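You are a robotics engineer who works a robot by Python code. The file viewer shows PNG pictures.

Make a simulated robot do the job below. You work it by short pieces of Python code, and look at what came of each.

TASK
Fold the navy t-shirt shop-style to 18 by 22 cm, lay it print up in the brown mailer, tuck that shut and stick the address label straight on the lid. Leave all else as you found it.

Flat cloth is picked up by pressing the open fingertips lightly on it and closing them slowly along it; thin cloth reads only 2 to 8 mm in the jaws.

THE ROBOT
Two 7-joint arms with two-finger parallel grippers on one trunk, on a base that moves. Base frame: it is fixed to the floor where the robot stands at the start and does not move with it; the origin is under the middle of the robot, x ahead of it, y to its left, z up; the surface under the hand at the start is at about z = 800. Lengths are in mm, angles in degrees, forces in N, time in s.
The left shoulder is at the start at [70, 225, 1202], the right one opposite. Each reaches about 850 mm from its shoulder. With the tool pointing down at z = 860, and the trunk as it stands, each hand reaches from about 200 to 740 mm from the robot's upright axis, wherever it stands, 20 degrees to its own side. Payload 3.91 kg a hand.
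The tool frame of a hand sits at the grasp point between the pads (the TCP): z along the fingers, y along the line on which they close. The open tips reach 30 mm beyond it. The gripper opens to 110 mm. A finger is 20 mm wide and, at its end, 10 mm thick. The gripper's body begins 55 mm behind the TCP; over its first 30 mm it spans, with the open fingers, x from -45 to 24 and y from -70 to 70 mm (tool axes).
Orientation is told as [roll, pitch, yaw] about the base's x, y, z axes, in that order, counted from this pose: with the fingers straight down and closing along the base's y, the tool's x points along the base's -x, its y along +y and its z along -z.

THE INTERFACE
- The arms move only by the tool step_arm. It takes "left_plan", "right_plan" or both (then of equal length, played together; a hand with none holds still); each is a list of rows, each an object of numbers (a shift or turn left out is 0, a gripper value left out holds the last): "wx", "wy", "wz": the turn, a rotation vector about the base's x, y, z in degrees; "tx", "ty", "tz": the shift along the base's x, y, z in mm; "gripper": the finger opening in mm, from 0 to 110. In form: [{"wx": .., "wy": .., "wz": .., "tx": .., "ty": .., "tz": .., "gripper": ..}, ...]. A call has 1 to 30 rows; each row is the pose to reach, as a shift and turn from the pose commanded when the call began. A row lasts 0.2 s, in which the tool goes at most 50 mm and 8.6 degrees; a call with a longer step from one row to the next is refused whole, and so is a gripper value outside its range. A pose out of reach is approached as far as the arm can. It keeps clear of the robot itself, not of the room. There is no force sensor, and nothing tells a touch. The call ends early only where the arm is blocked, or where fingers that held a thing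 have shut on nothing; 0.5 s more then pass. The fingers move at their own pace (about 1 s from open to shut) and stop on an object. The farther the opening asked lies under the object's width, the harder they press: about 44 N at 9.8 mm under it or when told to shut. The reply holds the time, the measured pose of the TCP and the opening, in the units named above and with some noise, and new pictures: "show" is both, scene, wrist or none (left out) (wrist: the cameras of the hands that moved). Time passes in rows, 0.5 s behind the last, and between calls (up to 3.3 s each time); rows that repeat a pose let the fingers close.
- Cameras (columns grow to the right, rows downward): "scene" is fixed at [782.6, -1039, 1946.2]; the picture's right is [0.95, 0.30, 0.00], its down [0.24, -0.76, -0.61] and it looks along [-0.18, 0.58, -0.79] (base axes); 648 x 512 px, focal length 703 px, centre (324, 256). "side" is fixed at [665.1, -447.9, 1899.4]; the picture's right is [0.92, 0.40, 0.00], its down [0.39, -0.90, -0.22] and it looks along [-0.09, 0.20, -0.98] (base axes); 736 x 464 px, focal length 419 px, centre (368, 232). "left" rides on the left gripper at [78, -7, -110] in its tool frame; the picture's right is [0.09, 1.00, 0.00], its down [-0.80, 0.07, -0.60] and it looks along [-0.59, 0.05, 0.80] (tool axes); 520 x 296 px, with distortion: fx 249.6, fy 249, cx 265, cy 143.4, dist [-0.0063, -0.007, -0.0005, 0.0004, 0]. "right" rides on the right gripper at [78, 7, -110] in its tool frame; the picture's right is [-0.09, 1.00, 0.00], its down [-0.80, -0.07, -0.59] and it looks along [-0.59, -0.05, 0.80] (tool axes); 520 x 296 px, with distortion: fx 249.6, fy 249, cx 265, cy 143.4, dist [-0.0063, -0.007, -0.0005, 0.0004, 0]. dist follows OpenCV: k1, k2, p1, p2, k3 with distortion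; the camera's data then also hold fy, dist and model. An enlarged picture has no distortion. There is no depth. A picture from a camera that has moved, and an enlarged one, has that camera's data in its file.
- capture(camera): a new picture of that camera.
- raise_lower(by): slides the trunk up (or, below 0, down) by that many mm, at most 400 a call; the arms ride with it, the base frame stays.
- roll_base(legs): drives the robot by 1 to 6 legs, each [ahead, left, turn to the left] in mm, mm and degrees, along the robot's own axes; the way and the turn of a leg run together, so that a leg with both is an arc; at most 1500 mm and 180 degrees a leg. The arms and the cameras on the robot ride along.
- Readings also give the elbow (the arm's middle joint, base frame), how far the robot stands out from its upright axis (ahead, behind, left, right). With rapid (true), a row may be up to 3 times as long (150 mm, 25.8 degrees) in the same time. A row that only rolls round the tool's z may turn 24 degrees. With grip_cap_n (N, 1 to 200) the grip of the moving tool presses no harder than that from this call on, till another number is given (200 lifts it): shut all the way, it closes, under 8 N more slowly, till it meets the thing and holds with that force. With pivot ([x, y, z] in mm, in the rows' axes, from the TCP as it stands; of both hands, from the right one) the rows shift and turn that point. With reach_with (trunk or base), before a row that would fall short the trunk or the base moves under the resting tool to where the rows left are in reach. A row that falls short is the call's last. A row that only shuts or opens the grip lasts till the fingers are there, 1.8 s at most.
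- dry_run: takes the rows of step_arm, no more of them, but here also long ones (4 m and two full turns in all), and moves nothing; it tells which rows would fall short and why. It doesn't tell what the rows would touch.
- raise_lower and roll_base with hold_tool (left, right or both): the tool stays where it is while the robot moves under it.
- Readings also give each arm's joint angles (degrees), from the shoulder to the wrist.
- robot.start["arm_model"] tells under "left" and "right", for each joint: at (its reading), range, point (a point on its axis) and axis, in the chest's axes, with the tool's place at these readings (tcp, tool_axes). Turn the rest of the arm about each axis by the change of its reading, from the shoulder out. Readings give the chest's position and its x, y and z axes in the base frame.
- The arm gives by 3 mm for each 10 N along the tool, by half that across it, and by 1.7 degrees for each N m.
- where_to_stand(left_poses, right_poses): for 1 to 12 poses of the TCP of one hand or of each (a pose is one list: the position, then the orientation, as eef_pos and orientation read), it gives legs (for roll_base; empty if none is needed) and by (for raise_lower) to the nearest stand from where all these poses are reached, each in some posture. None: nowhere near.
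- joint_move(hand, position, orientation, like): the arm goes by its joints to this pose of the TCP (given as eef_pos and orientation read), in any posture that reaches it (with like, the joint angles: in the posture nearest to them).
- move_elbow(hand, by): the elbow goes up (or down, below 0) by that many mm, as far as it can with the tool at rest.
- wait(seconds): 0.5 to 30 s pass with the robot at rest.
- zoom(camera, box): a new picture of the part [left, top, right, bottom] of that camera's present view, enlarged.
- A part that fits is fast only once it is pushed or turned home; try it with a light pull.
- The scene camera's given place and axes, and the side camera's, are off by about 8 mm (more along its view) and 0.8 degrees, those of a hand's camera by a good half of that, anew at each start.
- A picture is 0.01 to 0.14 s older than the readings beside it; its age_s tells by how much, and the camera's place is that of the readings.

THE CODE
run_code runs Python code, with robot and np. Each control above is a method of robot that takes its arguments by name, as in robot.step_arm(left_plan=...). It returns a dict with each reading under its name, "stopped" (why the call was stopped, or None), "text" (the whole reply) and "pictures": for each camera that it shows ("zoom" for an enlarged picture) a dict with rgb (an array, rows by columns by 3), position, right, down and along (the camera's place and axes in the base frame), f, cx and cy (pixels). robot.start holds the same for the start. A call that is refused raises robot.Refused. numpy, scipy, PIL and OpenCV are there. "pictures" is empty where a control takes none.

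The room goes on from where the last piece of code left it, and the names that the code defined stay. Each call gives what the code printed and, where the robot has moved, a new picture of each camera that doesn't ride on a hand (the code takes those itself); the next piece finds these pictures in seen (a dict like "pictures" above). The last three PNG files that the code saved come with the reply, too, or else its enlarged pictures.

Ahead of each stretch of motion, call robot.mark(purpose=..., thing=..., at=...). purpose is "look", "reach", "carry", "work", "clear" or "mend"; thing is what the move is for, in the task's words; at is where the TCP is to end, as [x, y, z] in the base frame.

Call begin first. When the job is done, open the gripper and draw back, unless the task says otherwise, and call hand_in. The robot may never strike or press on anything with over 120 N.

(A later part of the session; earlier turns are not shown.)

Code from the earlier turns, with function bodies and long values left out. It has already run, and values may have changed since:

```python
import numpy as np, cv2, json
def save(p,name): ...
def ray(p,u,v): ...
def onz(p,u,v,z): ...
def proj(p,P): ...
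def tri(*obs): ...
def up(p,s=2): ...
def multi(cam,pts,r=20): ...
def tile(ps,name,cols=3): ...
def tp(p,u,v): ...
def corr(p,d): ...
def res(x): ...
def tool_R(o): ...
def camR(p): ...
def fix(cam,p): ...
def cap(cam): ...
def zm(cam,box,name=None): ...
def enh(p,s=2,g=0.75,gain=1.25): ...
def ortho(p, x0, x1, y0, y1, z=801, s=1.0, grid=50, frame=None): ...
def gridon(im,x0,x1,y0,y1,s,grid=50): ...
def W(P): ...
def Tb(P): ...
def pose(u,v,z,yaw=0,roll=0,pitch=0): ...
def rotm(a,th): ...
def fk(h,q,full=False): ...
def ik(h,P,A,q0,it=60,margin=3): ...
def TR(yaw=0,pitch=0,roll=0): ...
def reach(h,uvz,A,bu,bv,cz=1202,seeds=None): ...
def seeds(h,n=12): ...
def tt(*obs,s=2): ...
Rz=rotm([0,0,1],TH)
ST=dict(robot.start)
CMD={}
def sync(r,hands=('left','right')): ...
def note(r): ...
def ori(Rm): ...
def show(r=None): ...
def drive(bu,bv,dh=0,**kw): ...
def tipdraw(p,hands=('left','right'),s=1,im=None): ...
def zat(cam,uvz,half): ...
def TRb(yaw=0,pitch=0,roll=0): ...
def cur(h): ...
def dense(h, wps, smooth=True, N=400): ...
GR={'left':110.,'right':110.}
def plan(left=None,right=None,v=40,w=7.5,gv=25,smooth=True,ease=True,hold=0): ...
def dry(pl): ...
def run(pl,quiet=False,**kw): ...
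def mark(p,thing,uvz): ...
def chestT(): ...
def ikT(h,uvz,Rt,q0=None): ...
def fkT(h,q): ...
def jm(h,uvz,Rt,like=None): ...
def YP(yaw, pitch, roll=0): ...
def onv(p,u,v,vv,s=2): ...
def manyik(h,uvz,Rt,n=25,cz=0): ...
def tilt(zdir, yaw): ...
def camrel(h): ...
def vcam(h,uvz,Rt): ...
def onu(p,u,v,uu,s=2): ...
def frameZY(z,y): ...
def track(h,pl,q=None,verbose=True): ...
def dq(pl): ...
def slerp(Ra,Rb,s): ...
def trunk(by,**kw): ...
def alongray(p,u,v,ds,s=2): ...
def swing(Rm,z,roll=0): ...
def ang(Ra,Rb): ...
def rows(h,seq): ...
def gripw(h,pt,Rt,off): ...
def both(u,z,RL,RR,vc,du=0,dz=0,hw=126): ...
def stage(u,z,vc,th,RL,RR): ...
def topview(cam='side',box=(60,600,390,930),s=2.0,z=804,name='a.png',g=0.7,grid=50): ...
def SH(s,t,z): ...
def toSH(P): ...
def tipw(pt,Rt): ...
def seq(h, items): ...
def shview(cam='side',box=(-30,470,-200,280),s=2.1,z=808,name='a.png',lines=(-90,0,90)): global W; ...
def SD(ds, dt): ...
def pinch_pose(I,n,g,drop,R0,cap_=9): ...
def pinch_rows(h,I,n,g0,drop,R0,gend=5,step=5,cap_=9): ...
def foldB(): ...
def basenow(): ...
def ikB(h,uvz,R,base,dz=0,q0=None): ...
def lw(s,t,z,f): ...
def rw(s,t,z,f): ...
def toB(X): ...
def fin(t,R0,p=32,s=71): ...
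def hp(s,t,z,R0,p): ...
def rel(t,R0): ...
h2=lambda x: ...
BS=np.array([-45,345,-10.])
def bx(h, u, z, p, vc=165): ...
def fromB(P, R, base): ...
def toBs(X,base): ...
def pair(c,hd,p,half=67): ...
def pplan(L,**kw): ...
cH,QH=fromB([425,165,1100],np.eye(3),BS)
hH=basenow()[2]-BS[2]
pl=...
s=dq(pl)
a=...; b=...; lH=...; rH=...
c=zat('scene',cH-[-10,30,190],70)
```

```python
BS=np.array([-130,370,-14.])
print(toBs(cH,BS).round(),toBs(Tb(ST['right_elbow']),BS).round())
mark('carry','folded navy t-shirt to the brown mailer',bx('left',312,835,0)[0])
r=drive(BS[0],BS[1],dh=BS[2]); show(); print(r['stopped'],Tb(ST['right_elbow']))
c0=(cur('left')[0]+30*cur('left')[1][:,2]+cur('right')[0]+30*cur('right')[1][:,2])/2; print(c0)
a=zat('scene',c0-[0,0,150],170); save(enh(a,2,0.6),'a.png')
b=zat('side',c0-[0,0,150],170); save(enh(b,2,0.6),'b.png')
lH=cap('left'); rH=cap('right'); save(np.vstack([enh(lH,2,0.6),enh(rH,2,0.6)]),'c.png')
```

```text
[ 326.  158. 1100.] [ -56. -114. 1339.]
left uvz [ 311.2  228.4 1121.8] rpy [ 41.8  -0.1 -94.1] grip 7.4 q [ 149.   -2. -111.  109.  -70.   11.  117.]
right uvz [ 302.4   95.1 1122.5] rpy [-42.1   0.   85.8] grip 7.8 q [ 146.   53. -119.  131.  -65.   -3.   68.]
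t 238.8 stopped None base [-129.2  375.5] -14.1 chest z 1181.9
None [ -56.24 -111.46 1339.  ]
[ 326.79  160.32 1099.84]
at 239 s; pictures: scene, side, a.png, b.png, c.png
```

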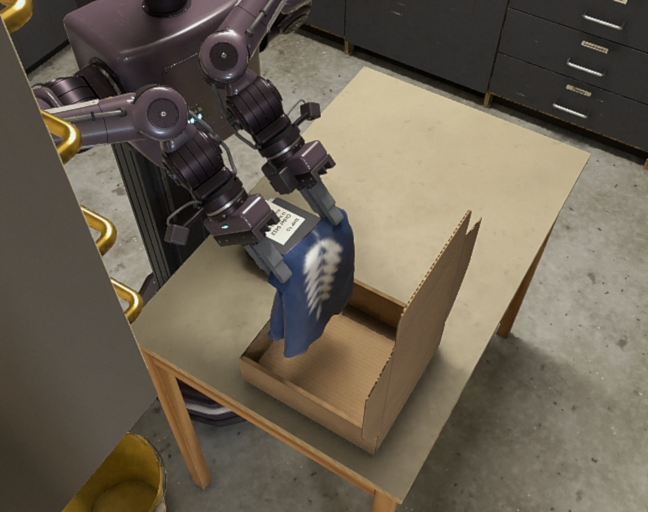

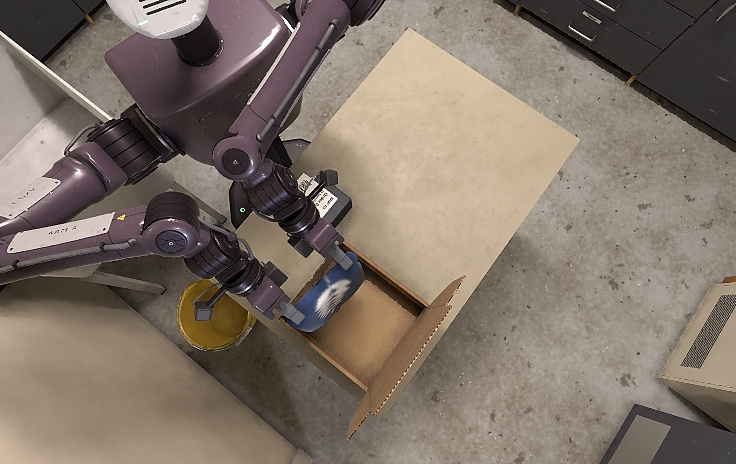

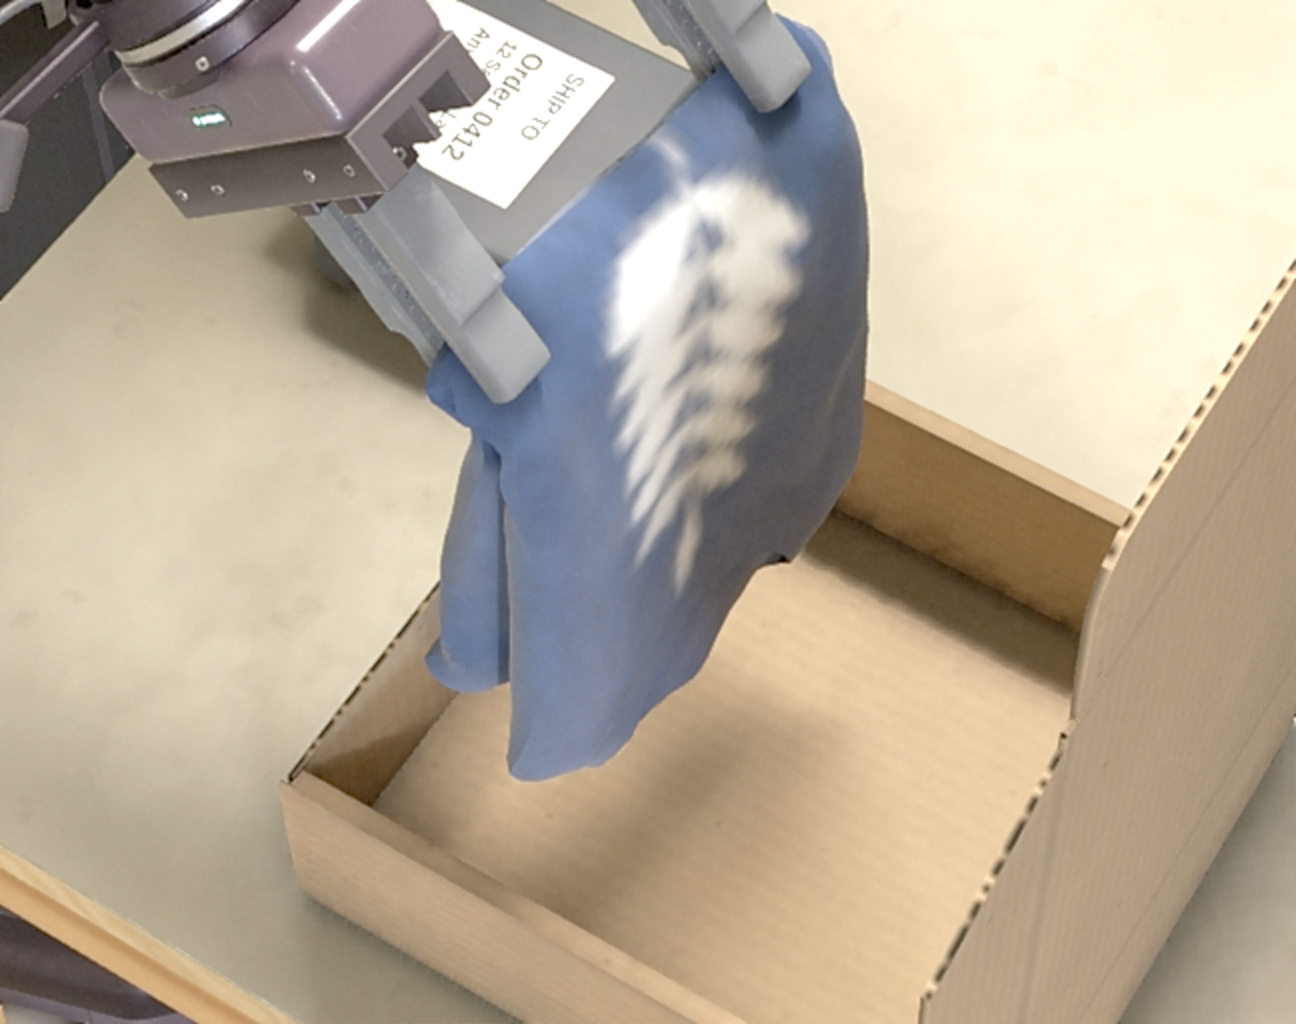

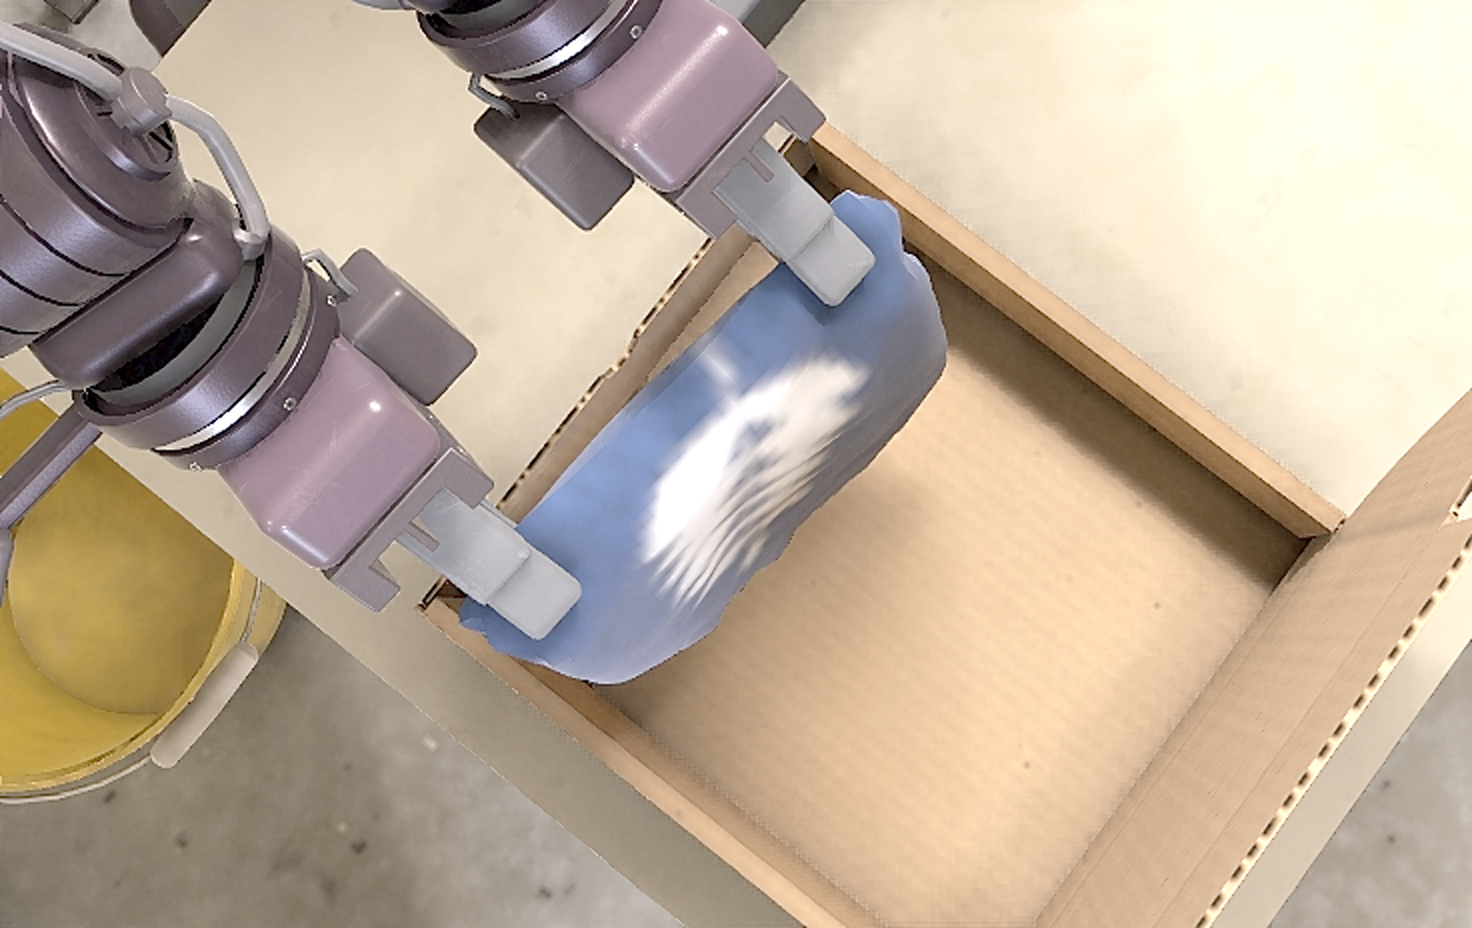

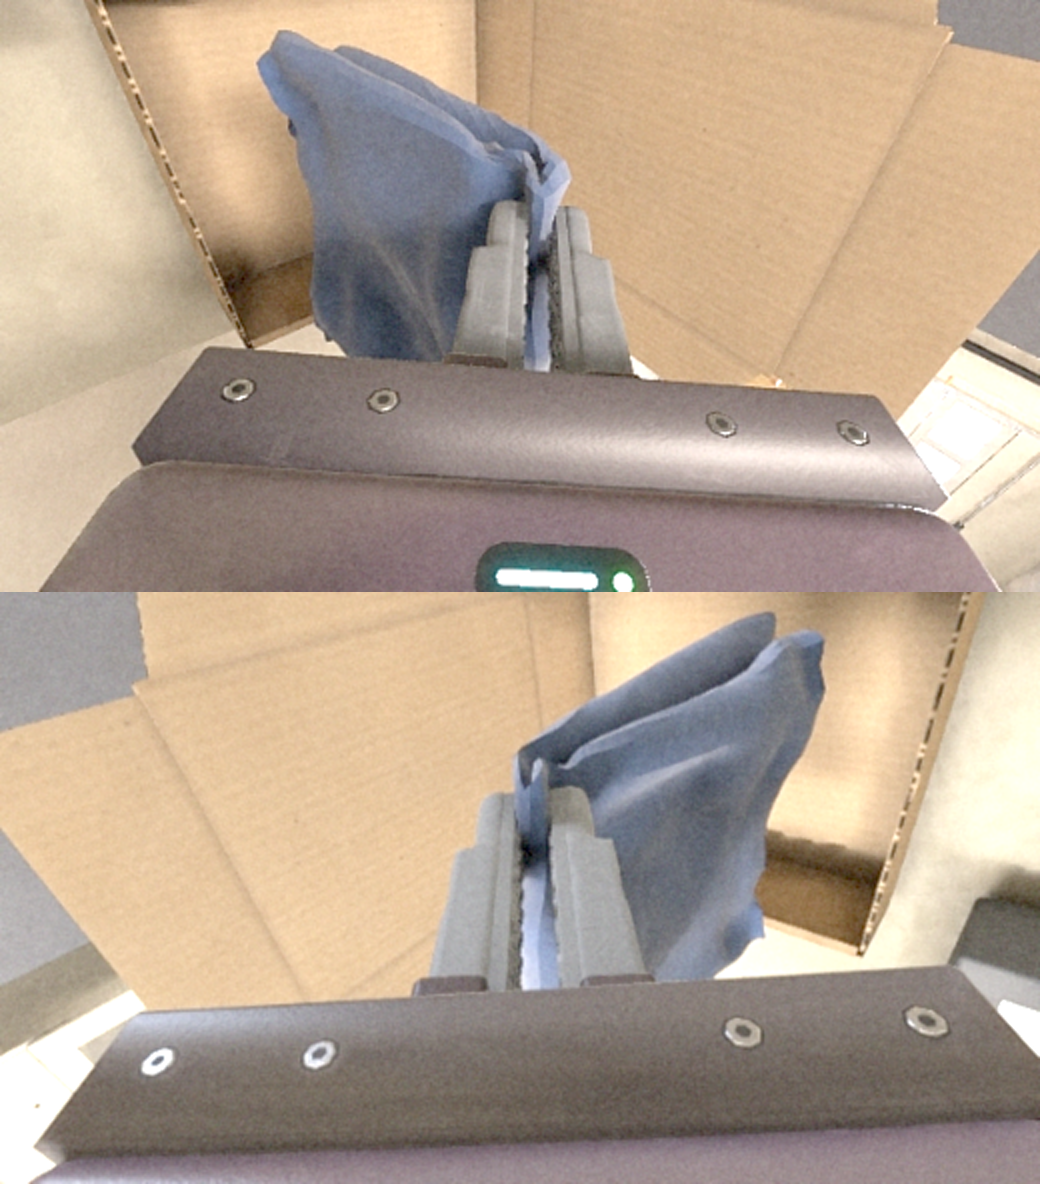

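```python
LID_L,LID_R=lH,rH
X,e=tt((a,510,770),(rH,773,23)); print(X,e)
X,e=tt((a,425,660),(rH,822,48)); print(X,e)
VC=167
pl=pplan([([400,VC,1085],0,42),([465,VC,1055],0,42),([497,VC,1018],0,42)],v=26); s=dq(pl); print(s)
if 'every' in s:
    run(pl)
    a=zat('scene',[480,165,900],150); save(enh(a,2,0.6),'a.png')
    b=zat('side',[470,165,860],130); save(enh(b,2,0.6),'b.png')
    lH=cap('left'); rH=cap('right'); save(np.vstack([enh(lH,2,0.6),enh(rH,2,0.6)]),'c.png')
```

```text
[328.3  71.6 912.6] [0.2, 0.2]
[294.5  76.  946.9] [0.1, 0.1]
10: every row is in reach
left uvz [ 476.7  234.3 1040.1] rpy [ 42.   -0.1 -90. ] grip 7.4 q [ 130.   -4. -130.   86.  -59.    1.  102.]
right uvz [ 476.9  100.6 1039.8] rpy [-42.   -0.1  89.7] grip 7.8 q [ 123.   32. -124.   96.  -44.   -7.   51.]
t 241.9 stopped None base [-129.2  375.5] -14.1 chest z 1181.6
at 243 s; pictures: scene, side, a.png, b.png, c.png
```

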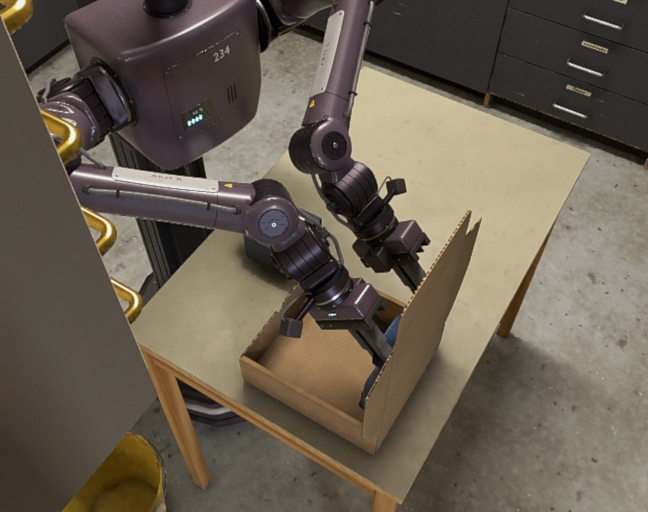

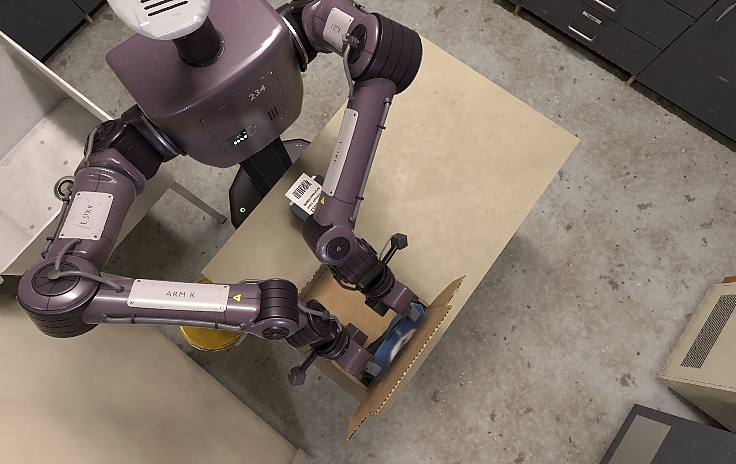

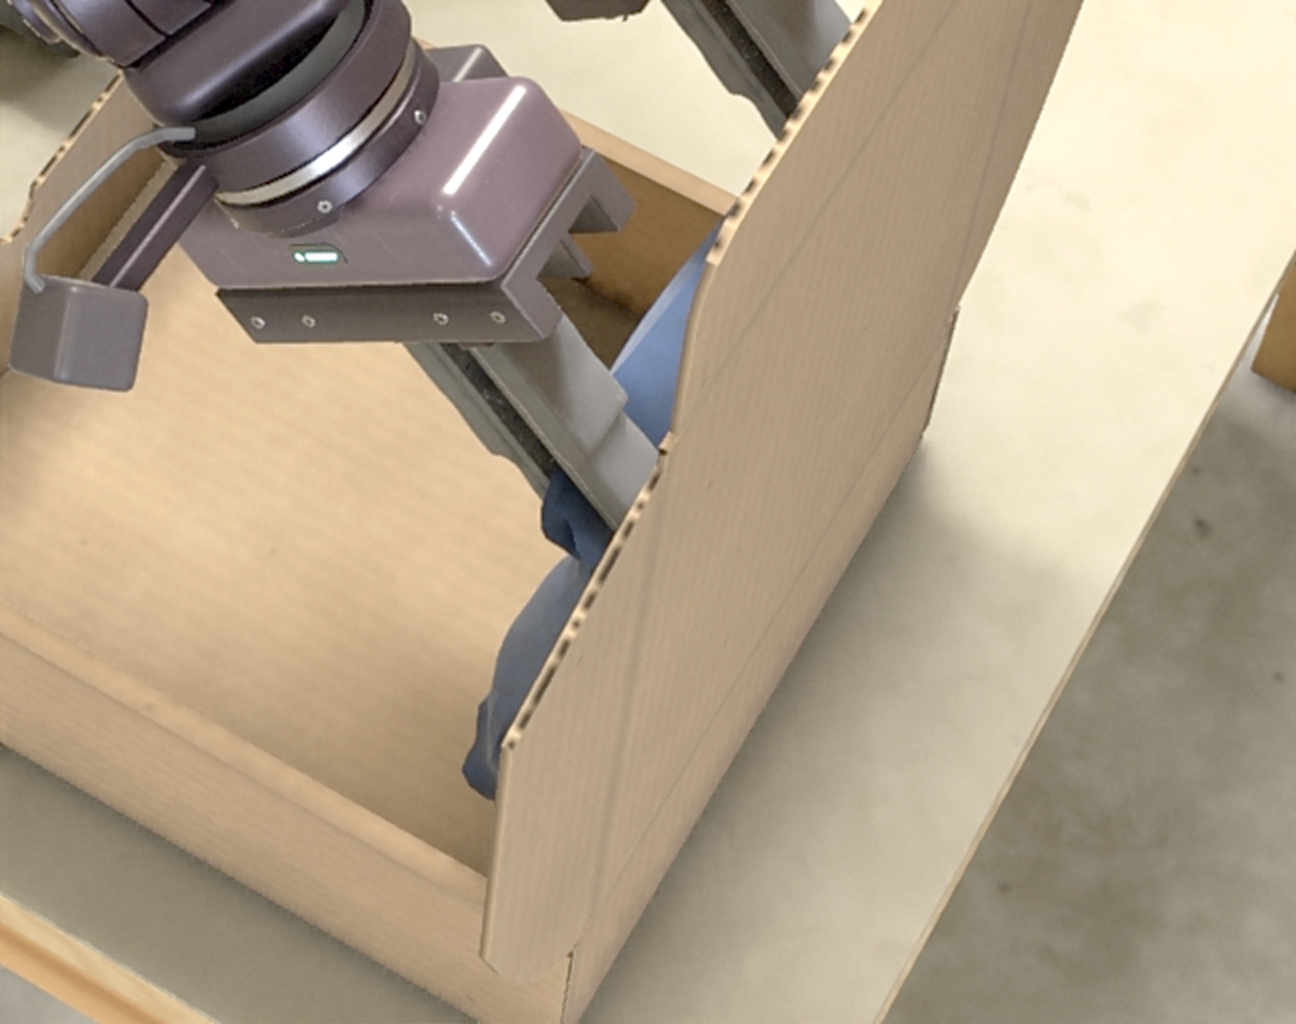

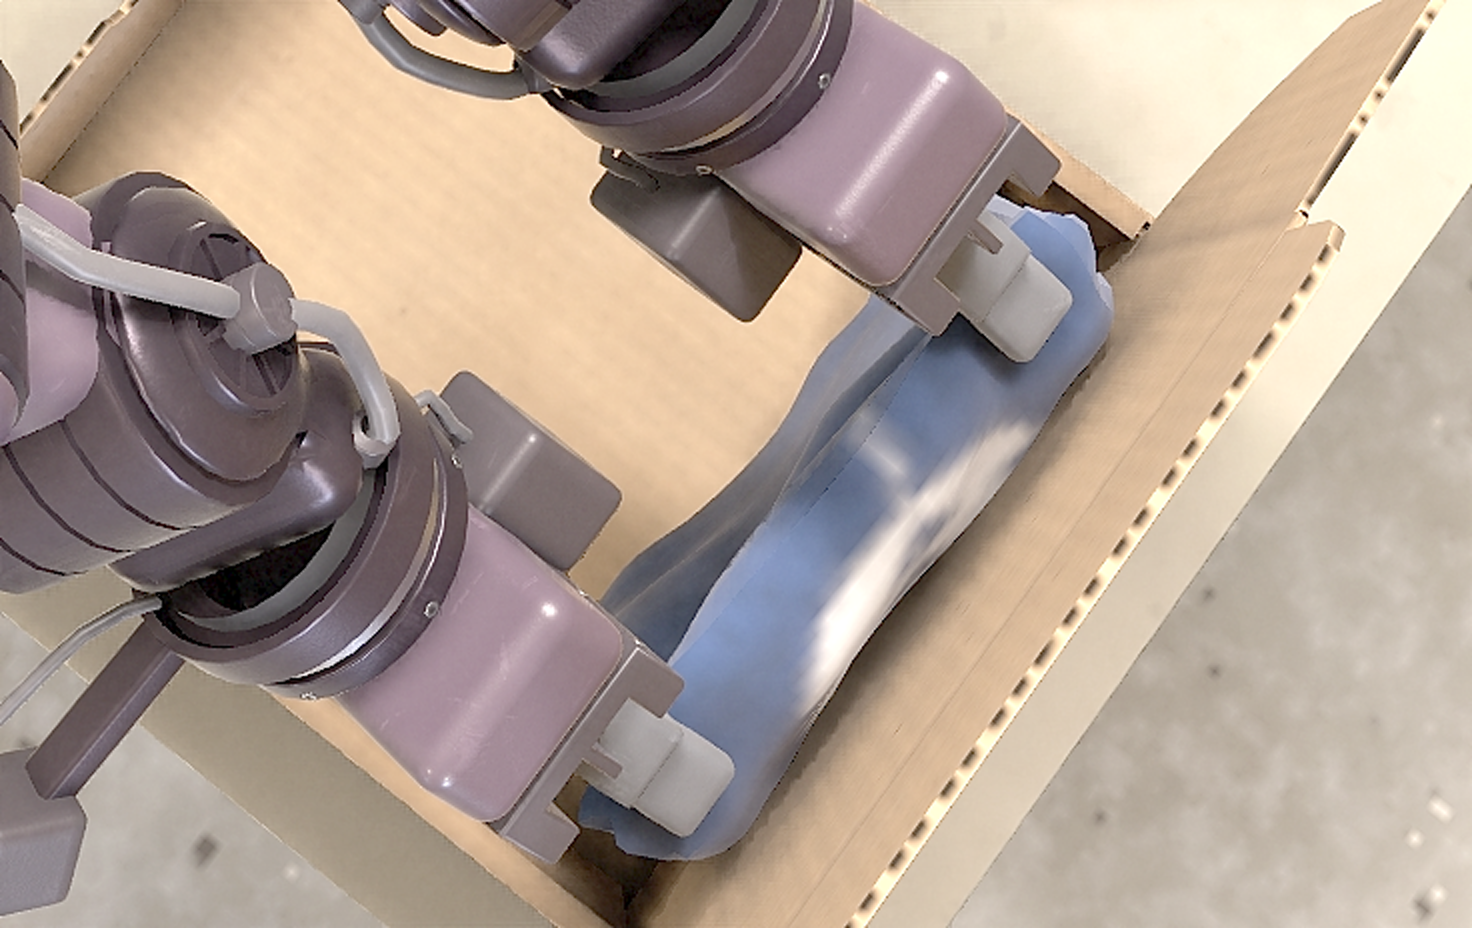

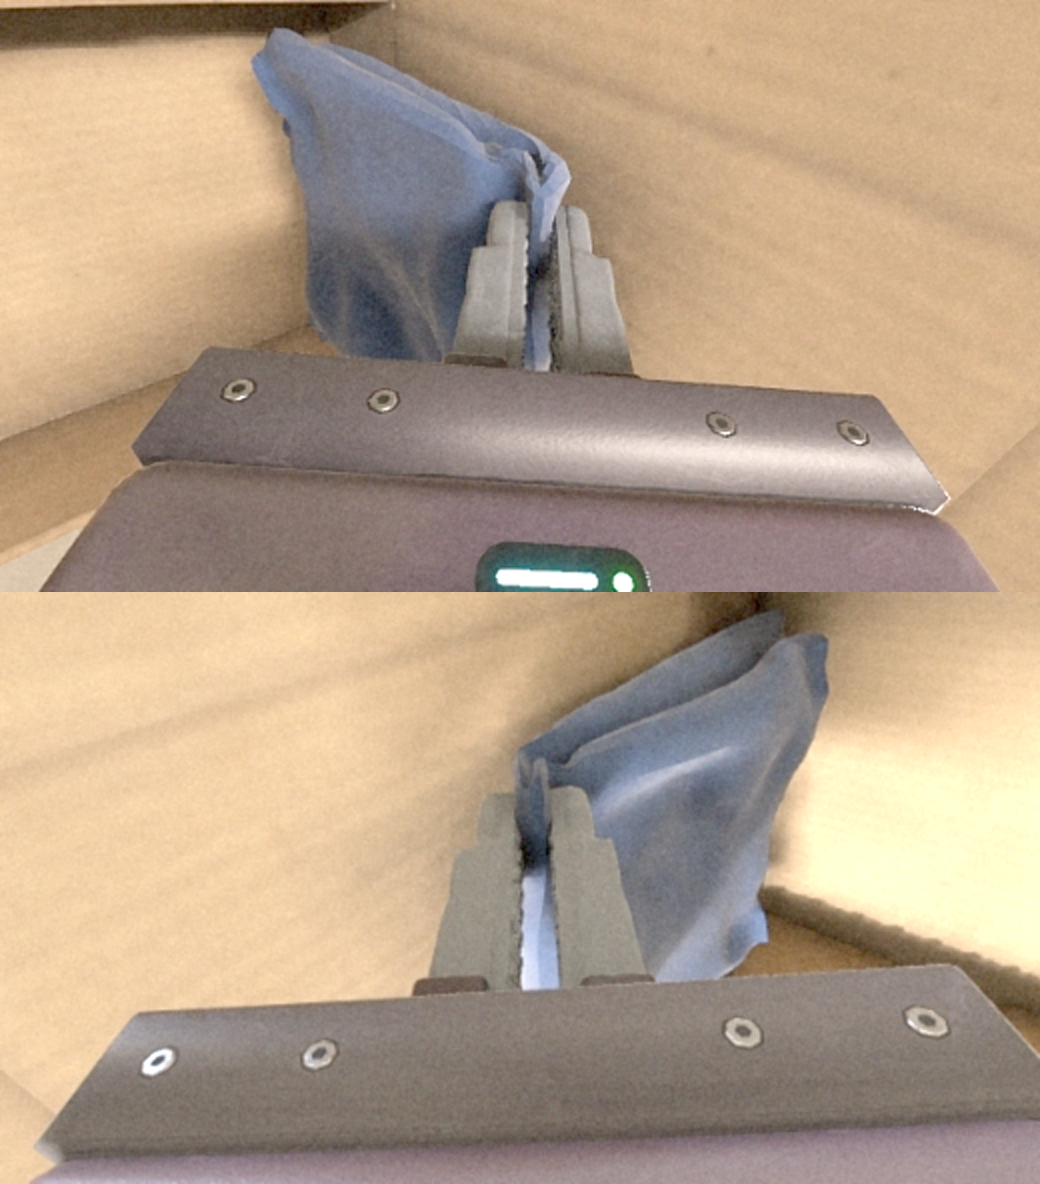

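```python
L=[(497,1006,42),(496,997,42),(439,971,38),(385,938,31),(347,902,24),(324,870,17),(313,847,12),(309,835,10),(308,831,10)]
PP=[pair([u,VC,z],0,p) for u,z,p in L]
pl={'left':seq('left',[x[0] for x in PP]),'right':seq('right',[x[1] for x in PP])}; s=dq(pl); print(s)
if 'every' in s:
    run(pl,rapid=True)
    topview('side',box=(230,550,20,310),s=3.2,z=825,name='a.png')
    a=zat('scene',[400,165,830],130); save(enh(a,2,0.6),'b.png')
    lH=cap('left'); rH=cap('right'); save(np.vstack([enh(lH,2,0.6),enh(rH,2,0.6)]),'c.png')
```

```text
9: every row is in reach
left uvz [302.7 234.3 860.2] rpy [ 10.1  -0.1 -90.1] grip 7.1 q [ 108.   -1. -120.   95.  -61.    5.  108.]
right uvz [302.6 100.  860.5] rpy [-10.    0.2  89.8] grip 7.8 q [ 108.   38. -125.  108.  -58.   -2.   54.]
t 245.3 stopped None base [-129.2  375.5] -14.1 chest z 1182.1
at 246 s; pictures: scene, side, a.png, b.png, c.png
```

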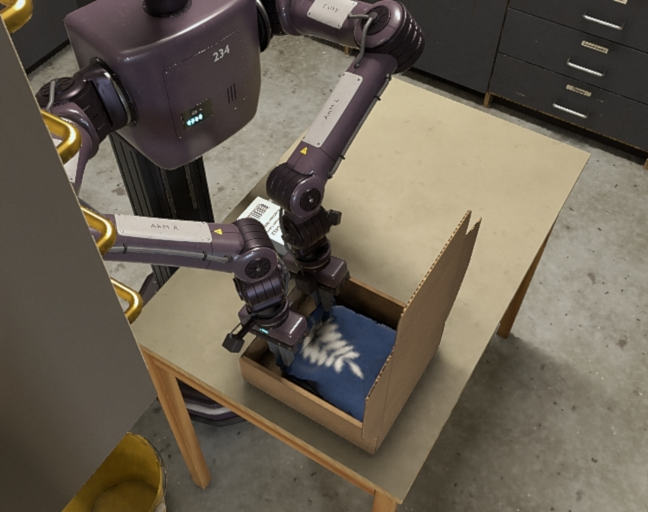

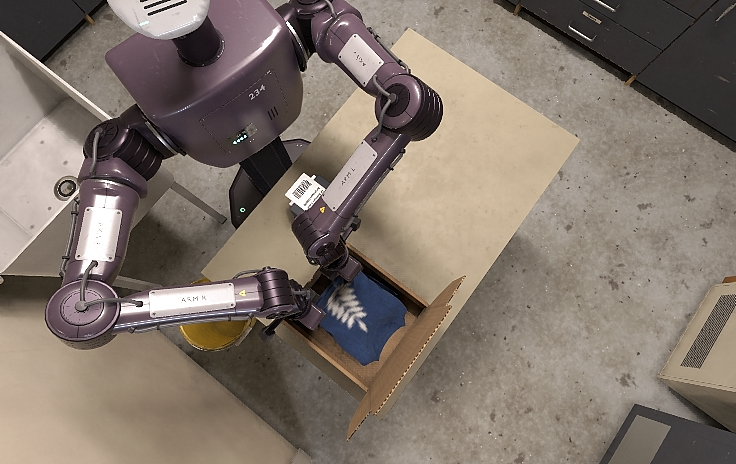

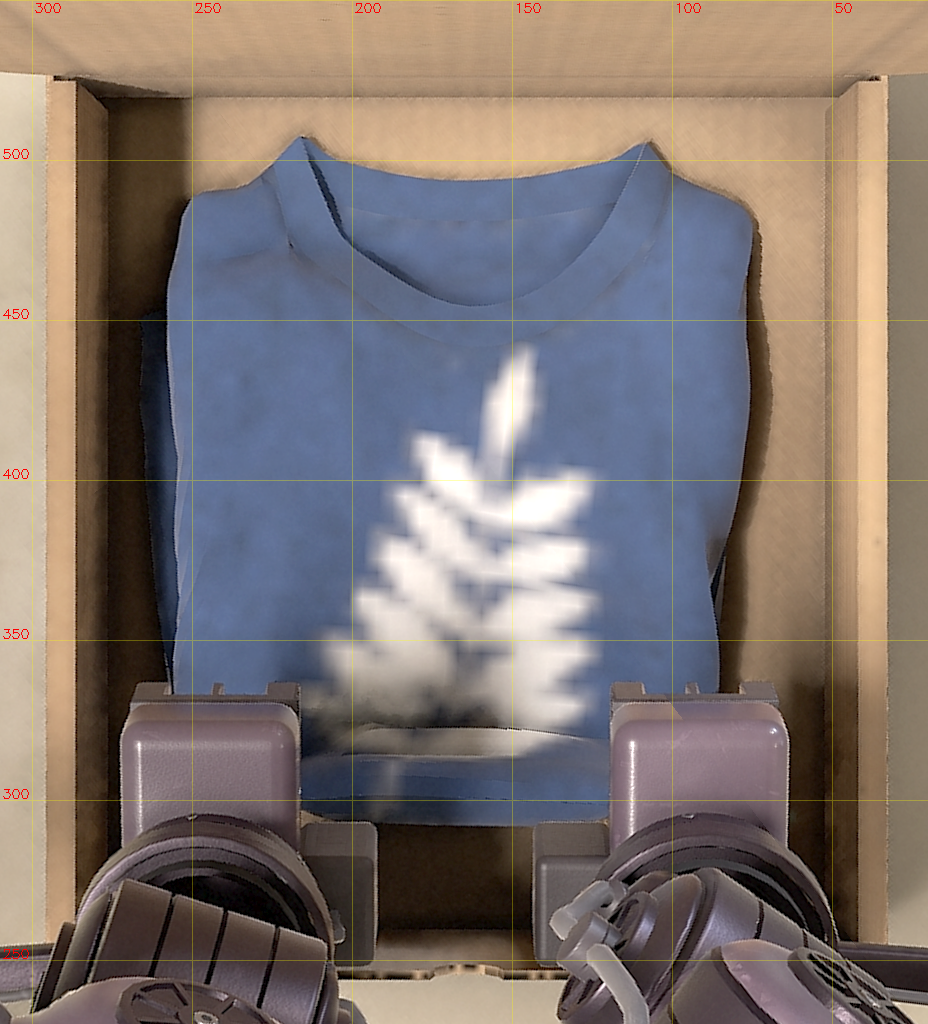

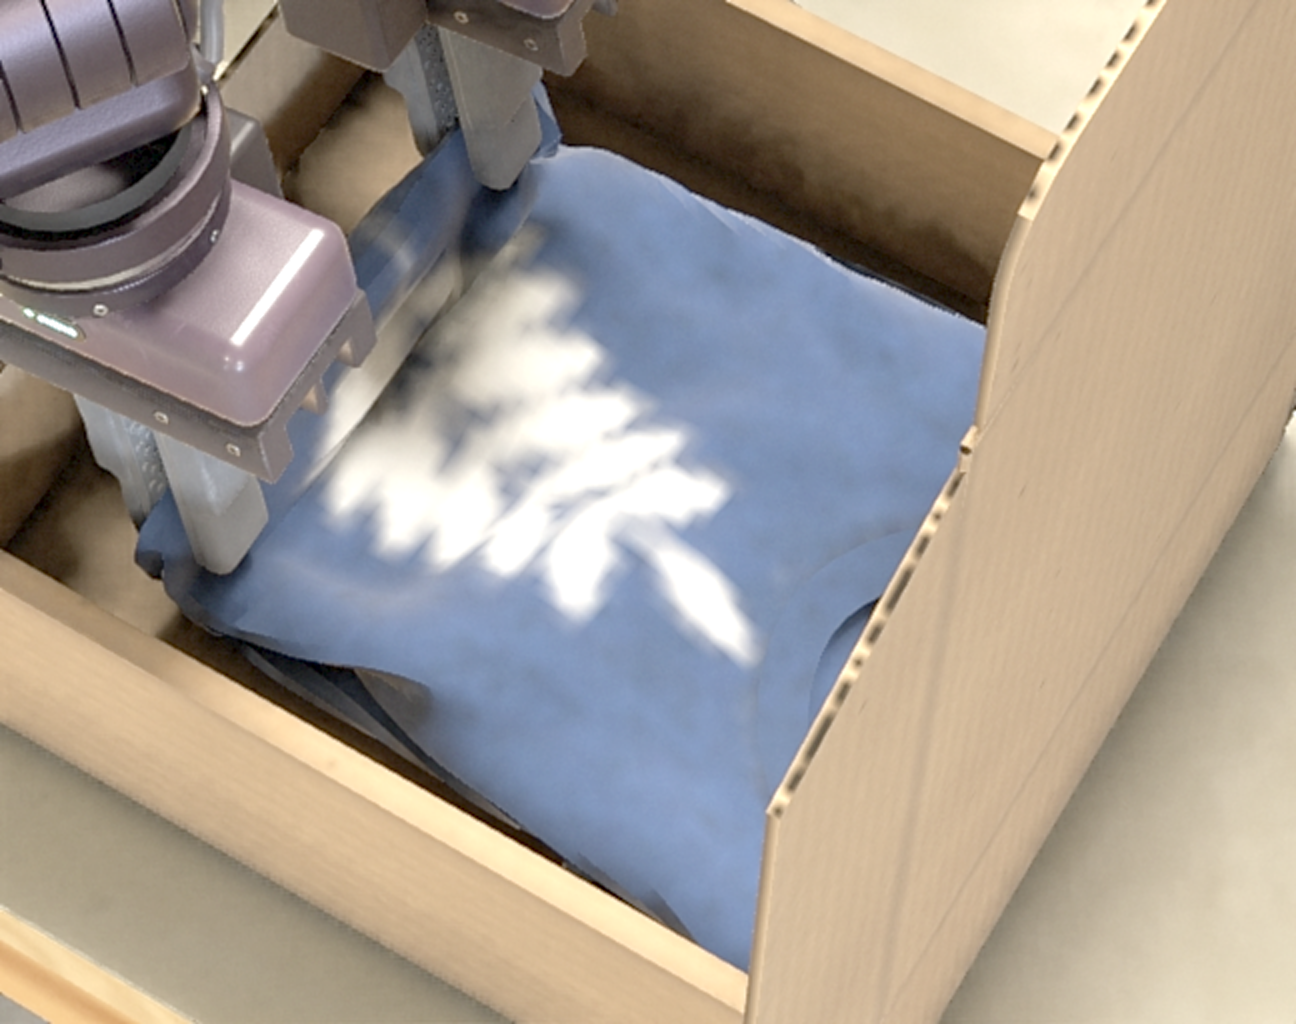

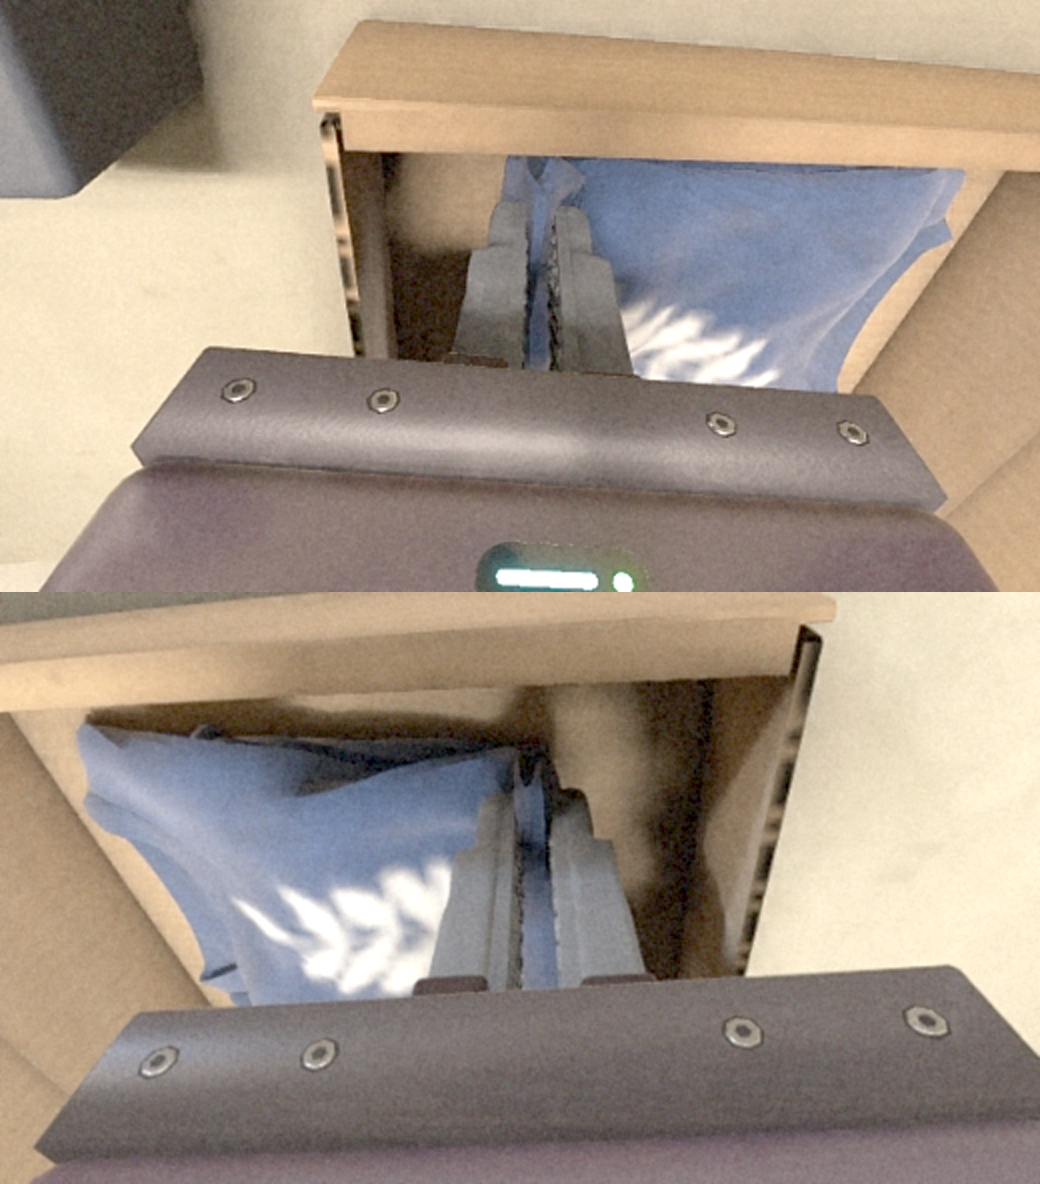

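```python
def prow(u,z,p,g): x=pair([u,VC,z],0,p); return x[0]+(g,),x[1]+(g,)
L=[prow(303,832,10,None),prow(303,832,10,18),prow(303,832,10,26),prow(301,835,10,26),prow(296,846,9,26),prow(294,862,8,26),prow(296,890,8,28)]
pl={'left':seq('left',[x[0] for x in L]),'right':seq('right',[x[1] for x in L])}
Lx=[(np.array([300,255,965.]),tilt([.1,-.2,-1],-90),34),(np.array([325,310,1020.]),tilt([.1,-.55,-1],-90),40)]
Rx=[(np.array([298,75,965.]),tilt([.2,.2,-1],90),34),(np.array([312,25,1005.]),tilt([.3,.5,-1],90),40)]
for h,X in(('left',Lx),('right',Rx)):
    P,R,g=pl[h][-1]; P=Tb(P); R=Rz.T@R
    for P2,R2,g2 in X:
        for f in (.5,1): pl[h]+=seq(h,[(P+(P2-P)*f,slerp(R,R2,f),g2)])
        P,R=P2,R2
s=dq(pl); print(s)
if 'every' in s:
    mark('clear','navy t-shirt in the mailer',Lx[-1][0]); run(pl)
    topview('side',box=(230,550,20,310),s=3.2,z=825,name='a.png')
    a=zat('scene',[400,165,830],130); save(enh(a,2,0.6),'b.png')
    lH=cap('left'); rH=cap('right'); save(np.vstack([enh(lH,2,0.6),enh(rH,2,0.6)]),'c.png')
```

```text
11: every row is in reach
Traceback (most recent call last):
  File "code123", line 13, in <module>
    mark('clear','navy t-shirt in the mailer',Lx[-1][0]); run(pl)
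                                                          ~~~^^^^
  File "code18", line 44, in run
    r=note(robot.step_arm(**{h+'_plan':rows(h,s[a:b]) for h,s in pl.items()},**kw))
           ~~~~~~~~~~~~~~^^^^^^^^^^^^^^^^^^^^^^^^^^^^^^^^^^^^^^^^^^^^^^^^^^^^^^^^^
Refused: row 10 steps farther than a row can; nothing moved
at 246 s; pictures: scene, side
```

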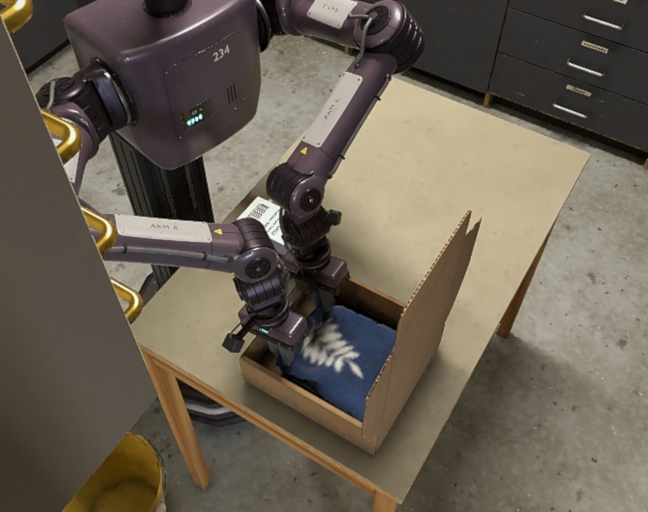

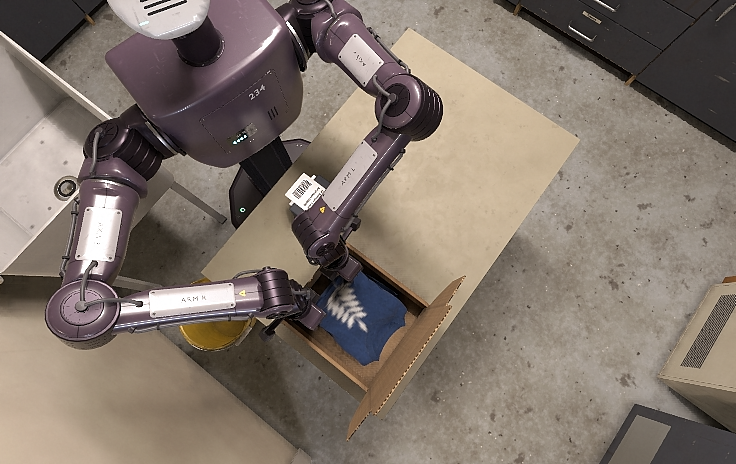

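```python
def cont(pl,**kw):
    sv={h:([CMD[h][0].copy(),CMD[h][1].copy()],GR[h]) for h in pl}
    try:
        for h in pl: CMD[h]=[pl[h][-1][0].copy(),pl[h][-1][1].copy()]; GR[h]=pl[h][-1][2]
        p2=plan(**kw)
    finally:
        for h in sv: CMD[h],GR[h]=sv[h]
    n=len(next(iter(p2.values())))
    return {h:pl[h]+(p2[h] if h in p2 else [pl[h][-1]]*n) for h in pl}
pl={'left':seq('left',[x[0] for x in L]),'right':seq('right',[x[1] for x in L])}
Lx=[(np.array([300,250,965.]),tilt([.1,-.15,-1],-90),34),(np.array([325,310,1020.]),tilt([.1,-.55,-1],-90),40)]
Rx=[(np.array([300,82,965.]),tilt([.2,.15,-1],90),34),(np.array([335,15,1005.]),tilt([.3,.45,-1],90),40)]
pl=cont(pl,left=Lx,right=Rx,v=40); s=dq(pl); print(s); _=track('right',pl)
if 'every' in s:
    run(pl); print(Tb(ST['right_elbow']))
    topview('side',box=(230,550,20,310),s=3.2,z=825,name='a.png')
    a=zat('scene',[400,165,830],130); save(enh(a,2,0.6),'b.png')
    lH=cap('left'); rH=cap('right'); save(np.vstack([enh(lH,2,0.6),enh(rH,2,0.6)]),'c.png')
```

```text
13: every row is in reach
0 [ 108.   38. -125.  109.  -58.   -2.   54.] 0 [  75.  -86. 1247.]
2 [ 108.   38. -125.  109.  -58.   -2.   54.] 0 [  75.  -86. 1247.]
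3 [ 108.   39. -125.  109.  -58.   -2.   54.] 0 [  73.  -88. 1249.]
5 [ 112.   39. -123.  111.  -62.    3.   55.] 0 [  67.  -88. 1263.]
7 [ 117.   43. -121.  112.  -64.    8.   53.] 0 [  45.  -99. 1277.]
9 [ 120.   54. -119.  110.  -61.   16.   44.] 0 [  -3. -127. 1270.]
10 [ 120.   57. -119.  106.  -60.   21.   39.] 0 [ -17. -134. 1264.]
12 [ 120.   59. -120.   98.  -58.   28.   32.] 0 [ -26. -139. 1258.]
left uvz [ 324.4  311.  1019.9] rpy [  5.8 -28.8 -91.4] grip 38.4 q [ 119.   45. -110.  121.  -51.   12.   96.]
right uvz [ 334.6   15.3 1005.2] rpy [-16.7 -23.3  93.2] grip 40.9 q [ 119.   60. -118.   99.  -59.   28.   32.]
t 258.8 stopped None base [-129.2  375.5] -14.1 chest z 1182.5
[ -29.27 -140.77 1256.  ]
at 259 s; pictures: scene, side, a.png, b.png, c.png
```

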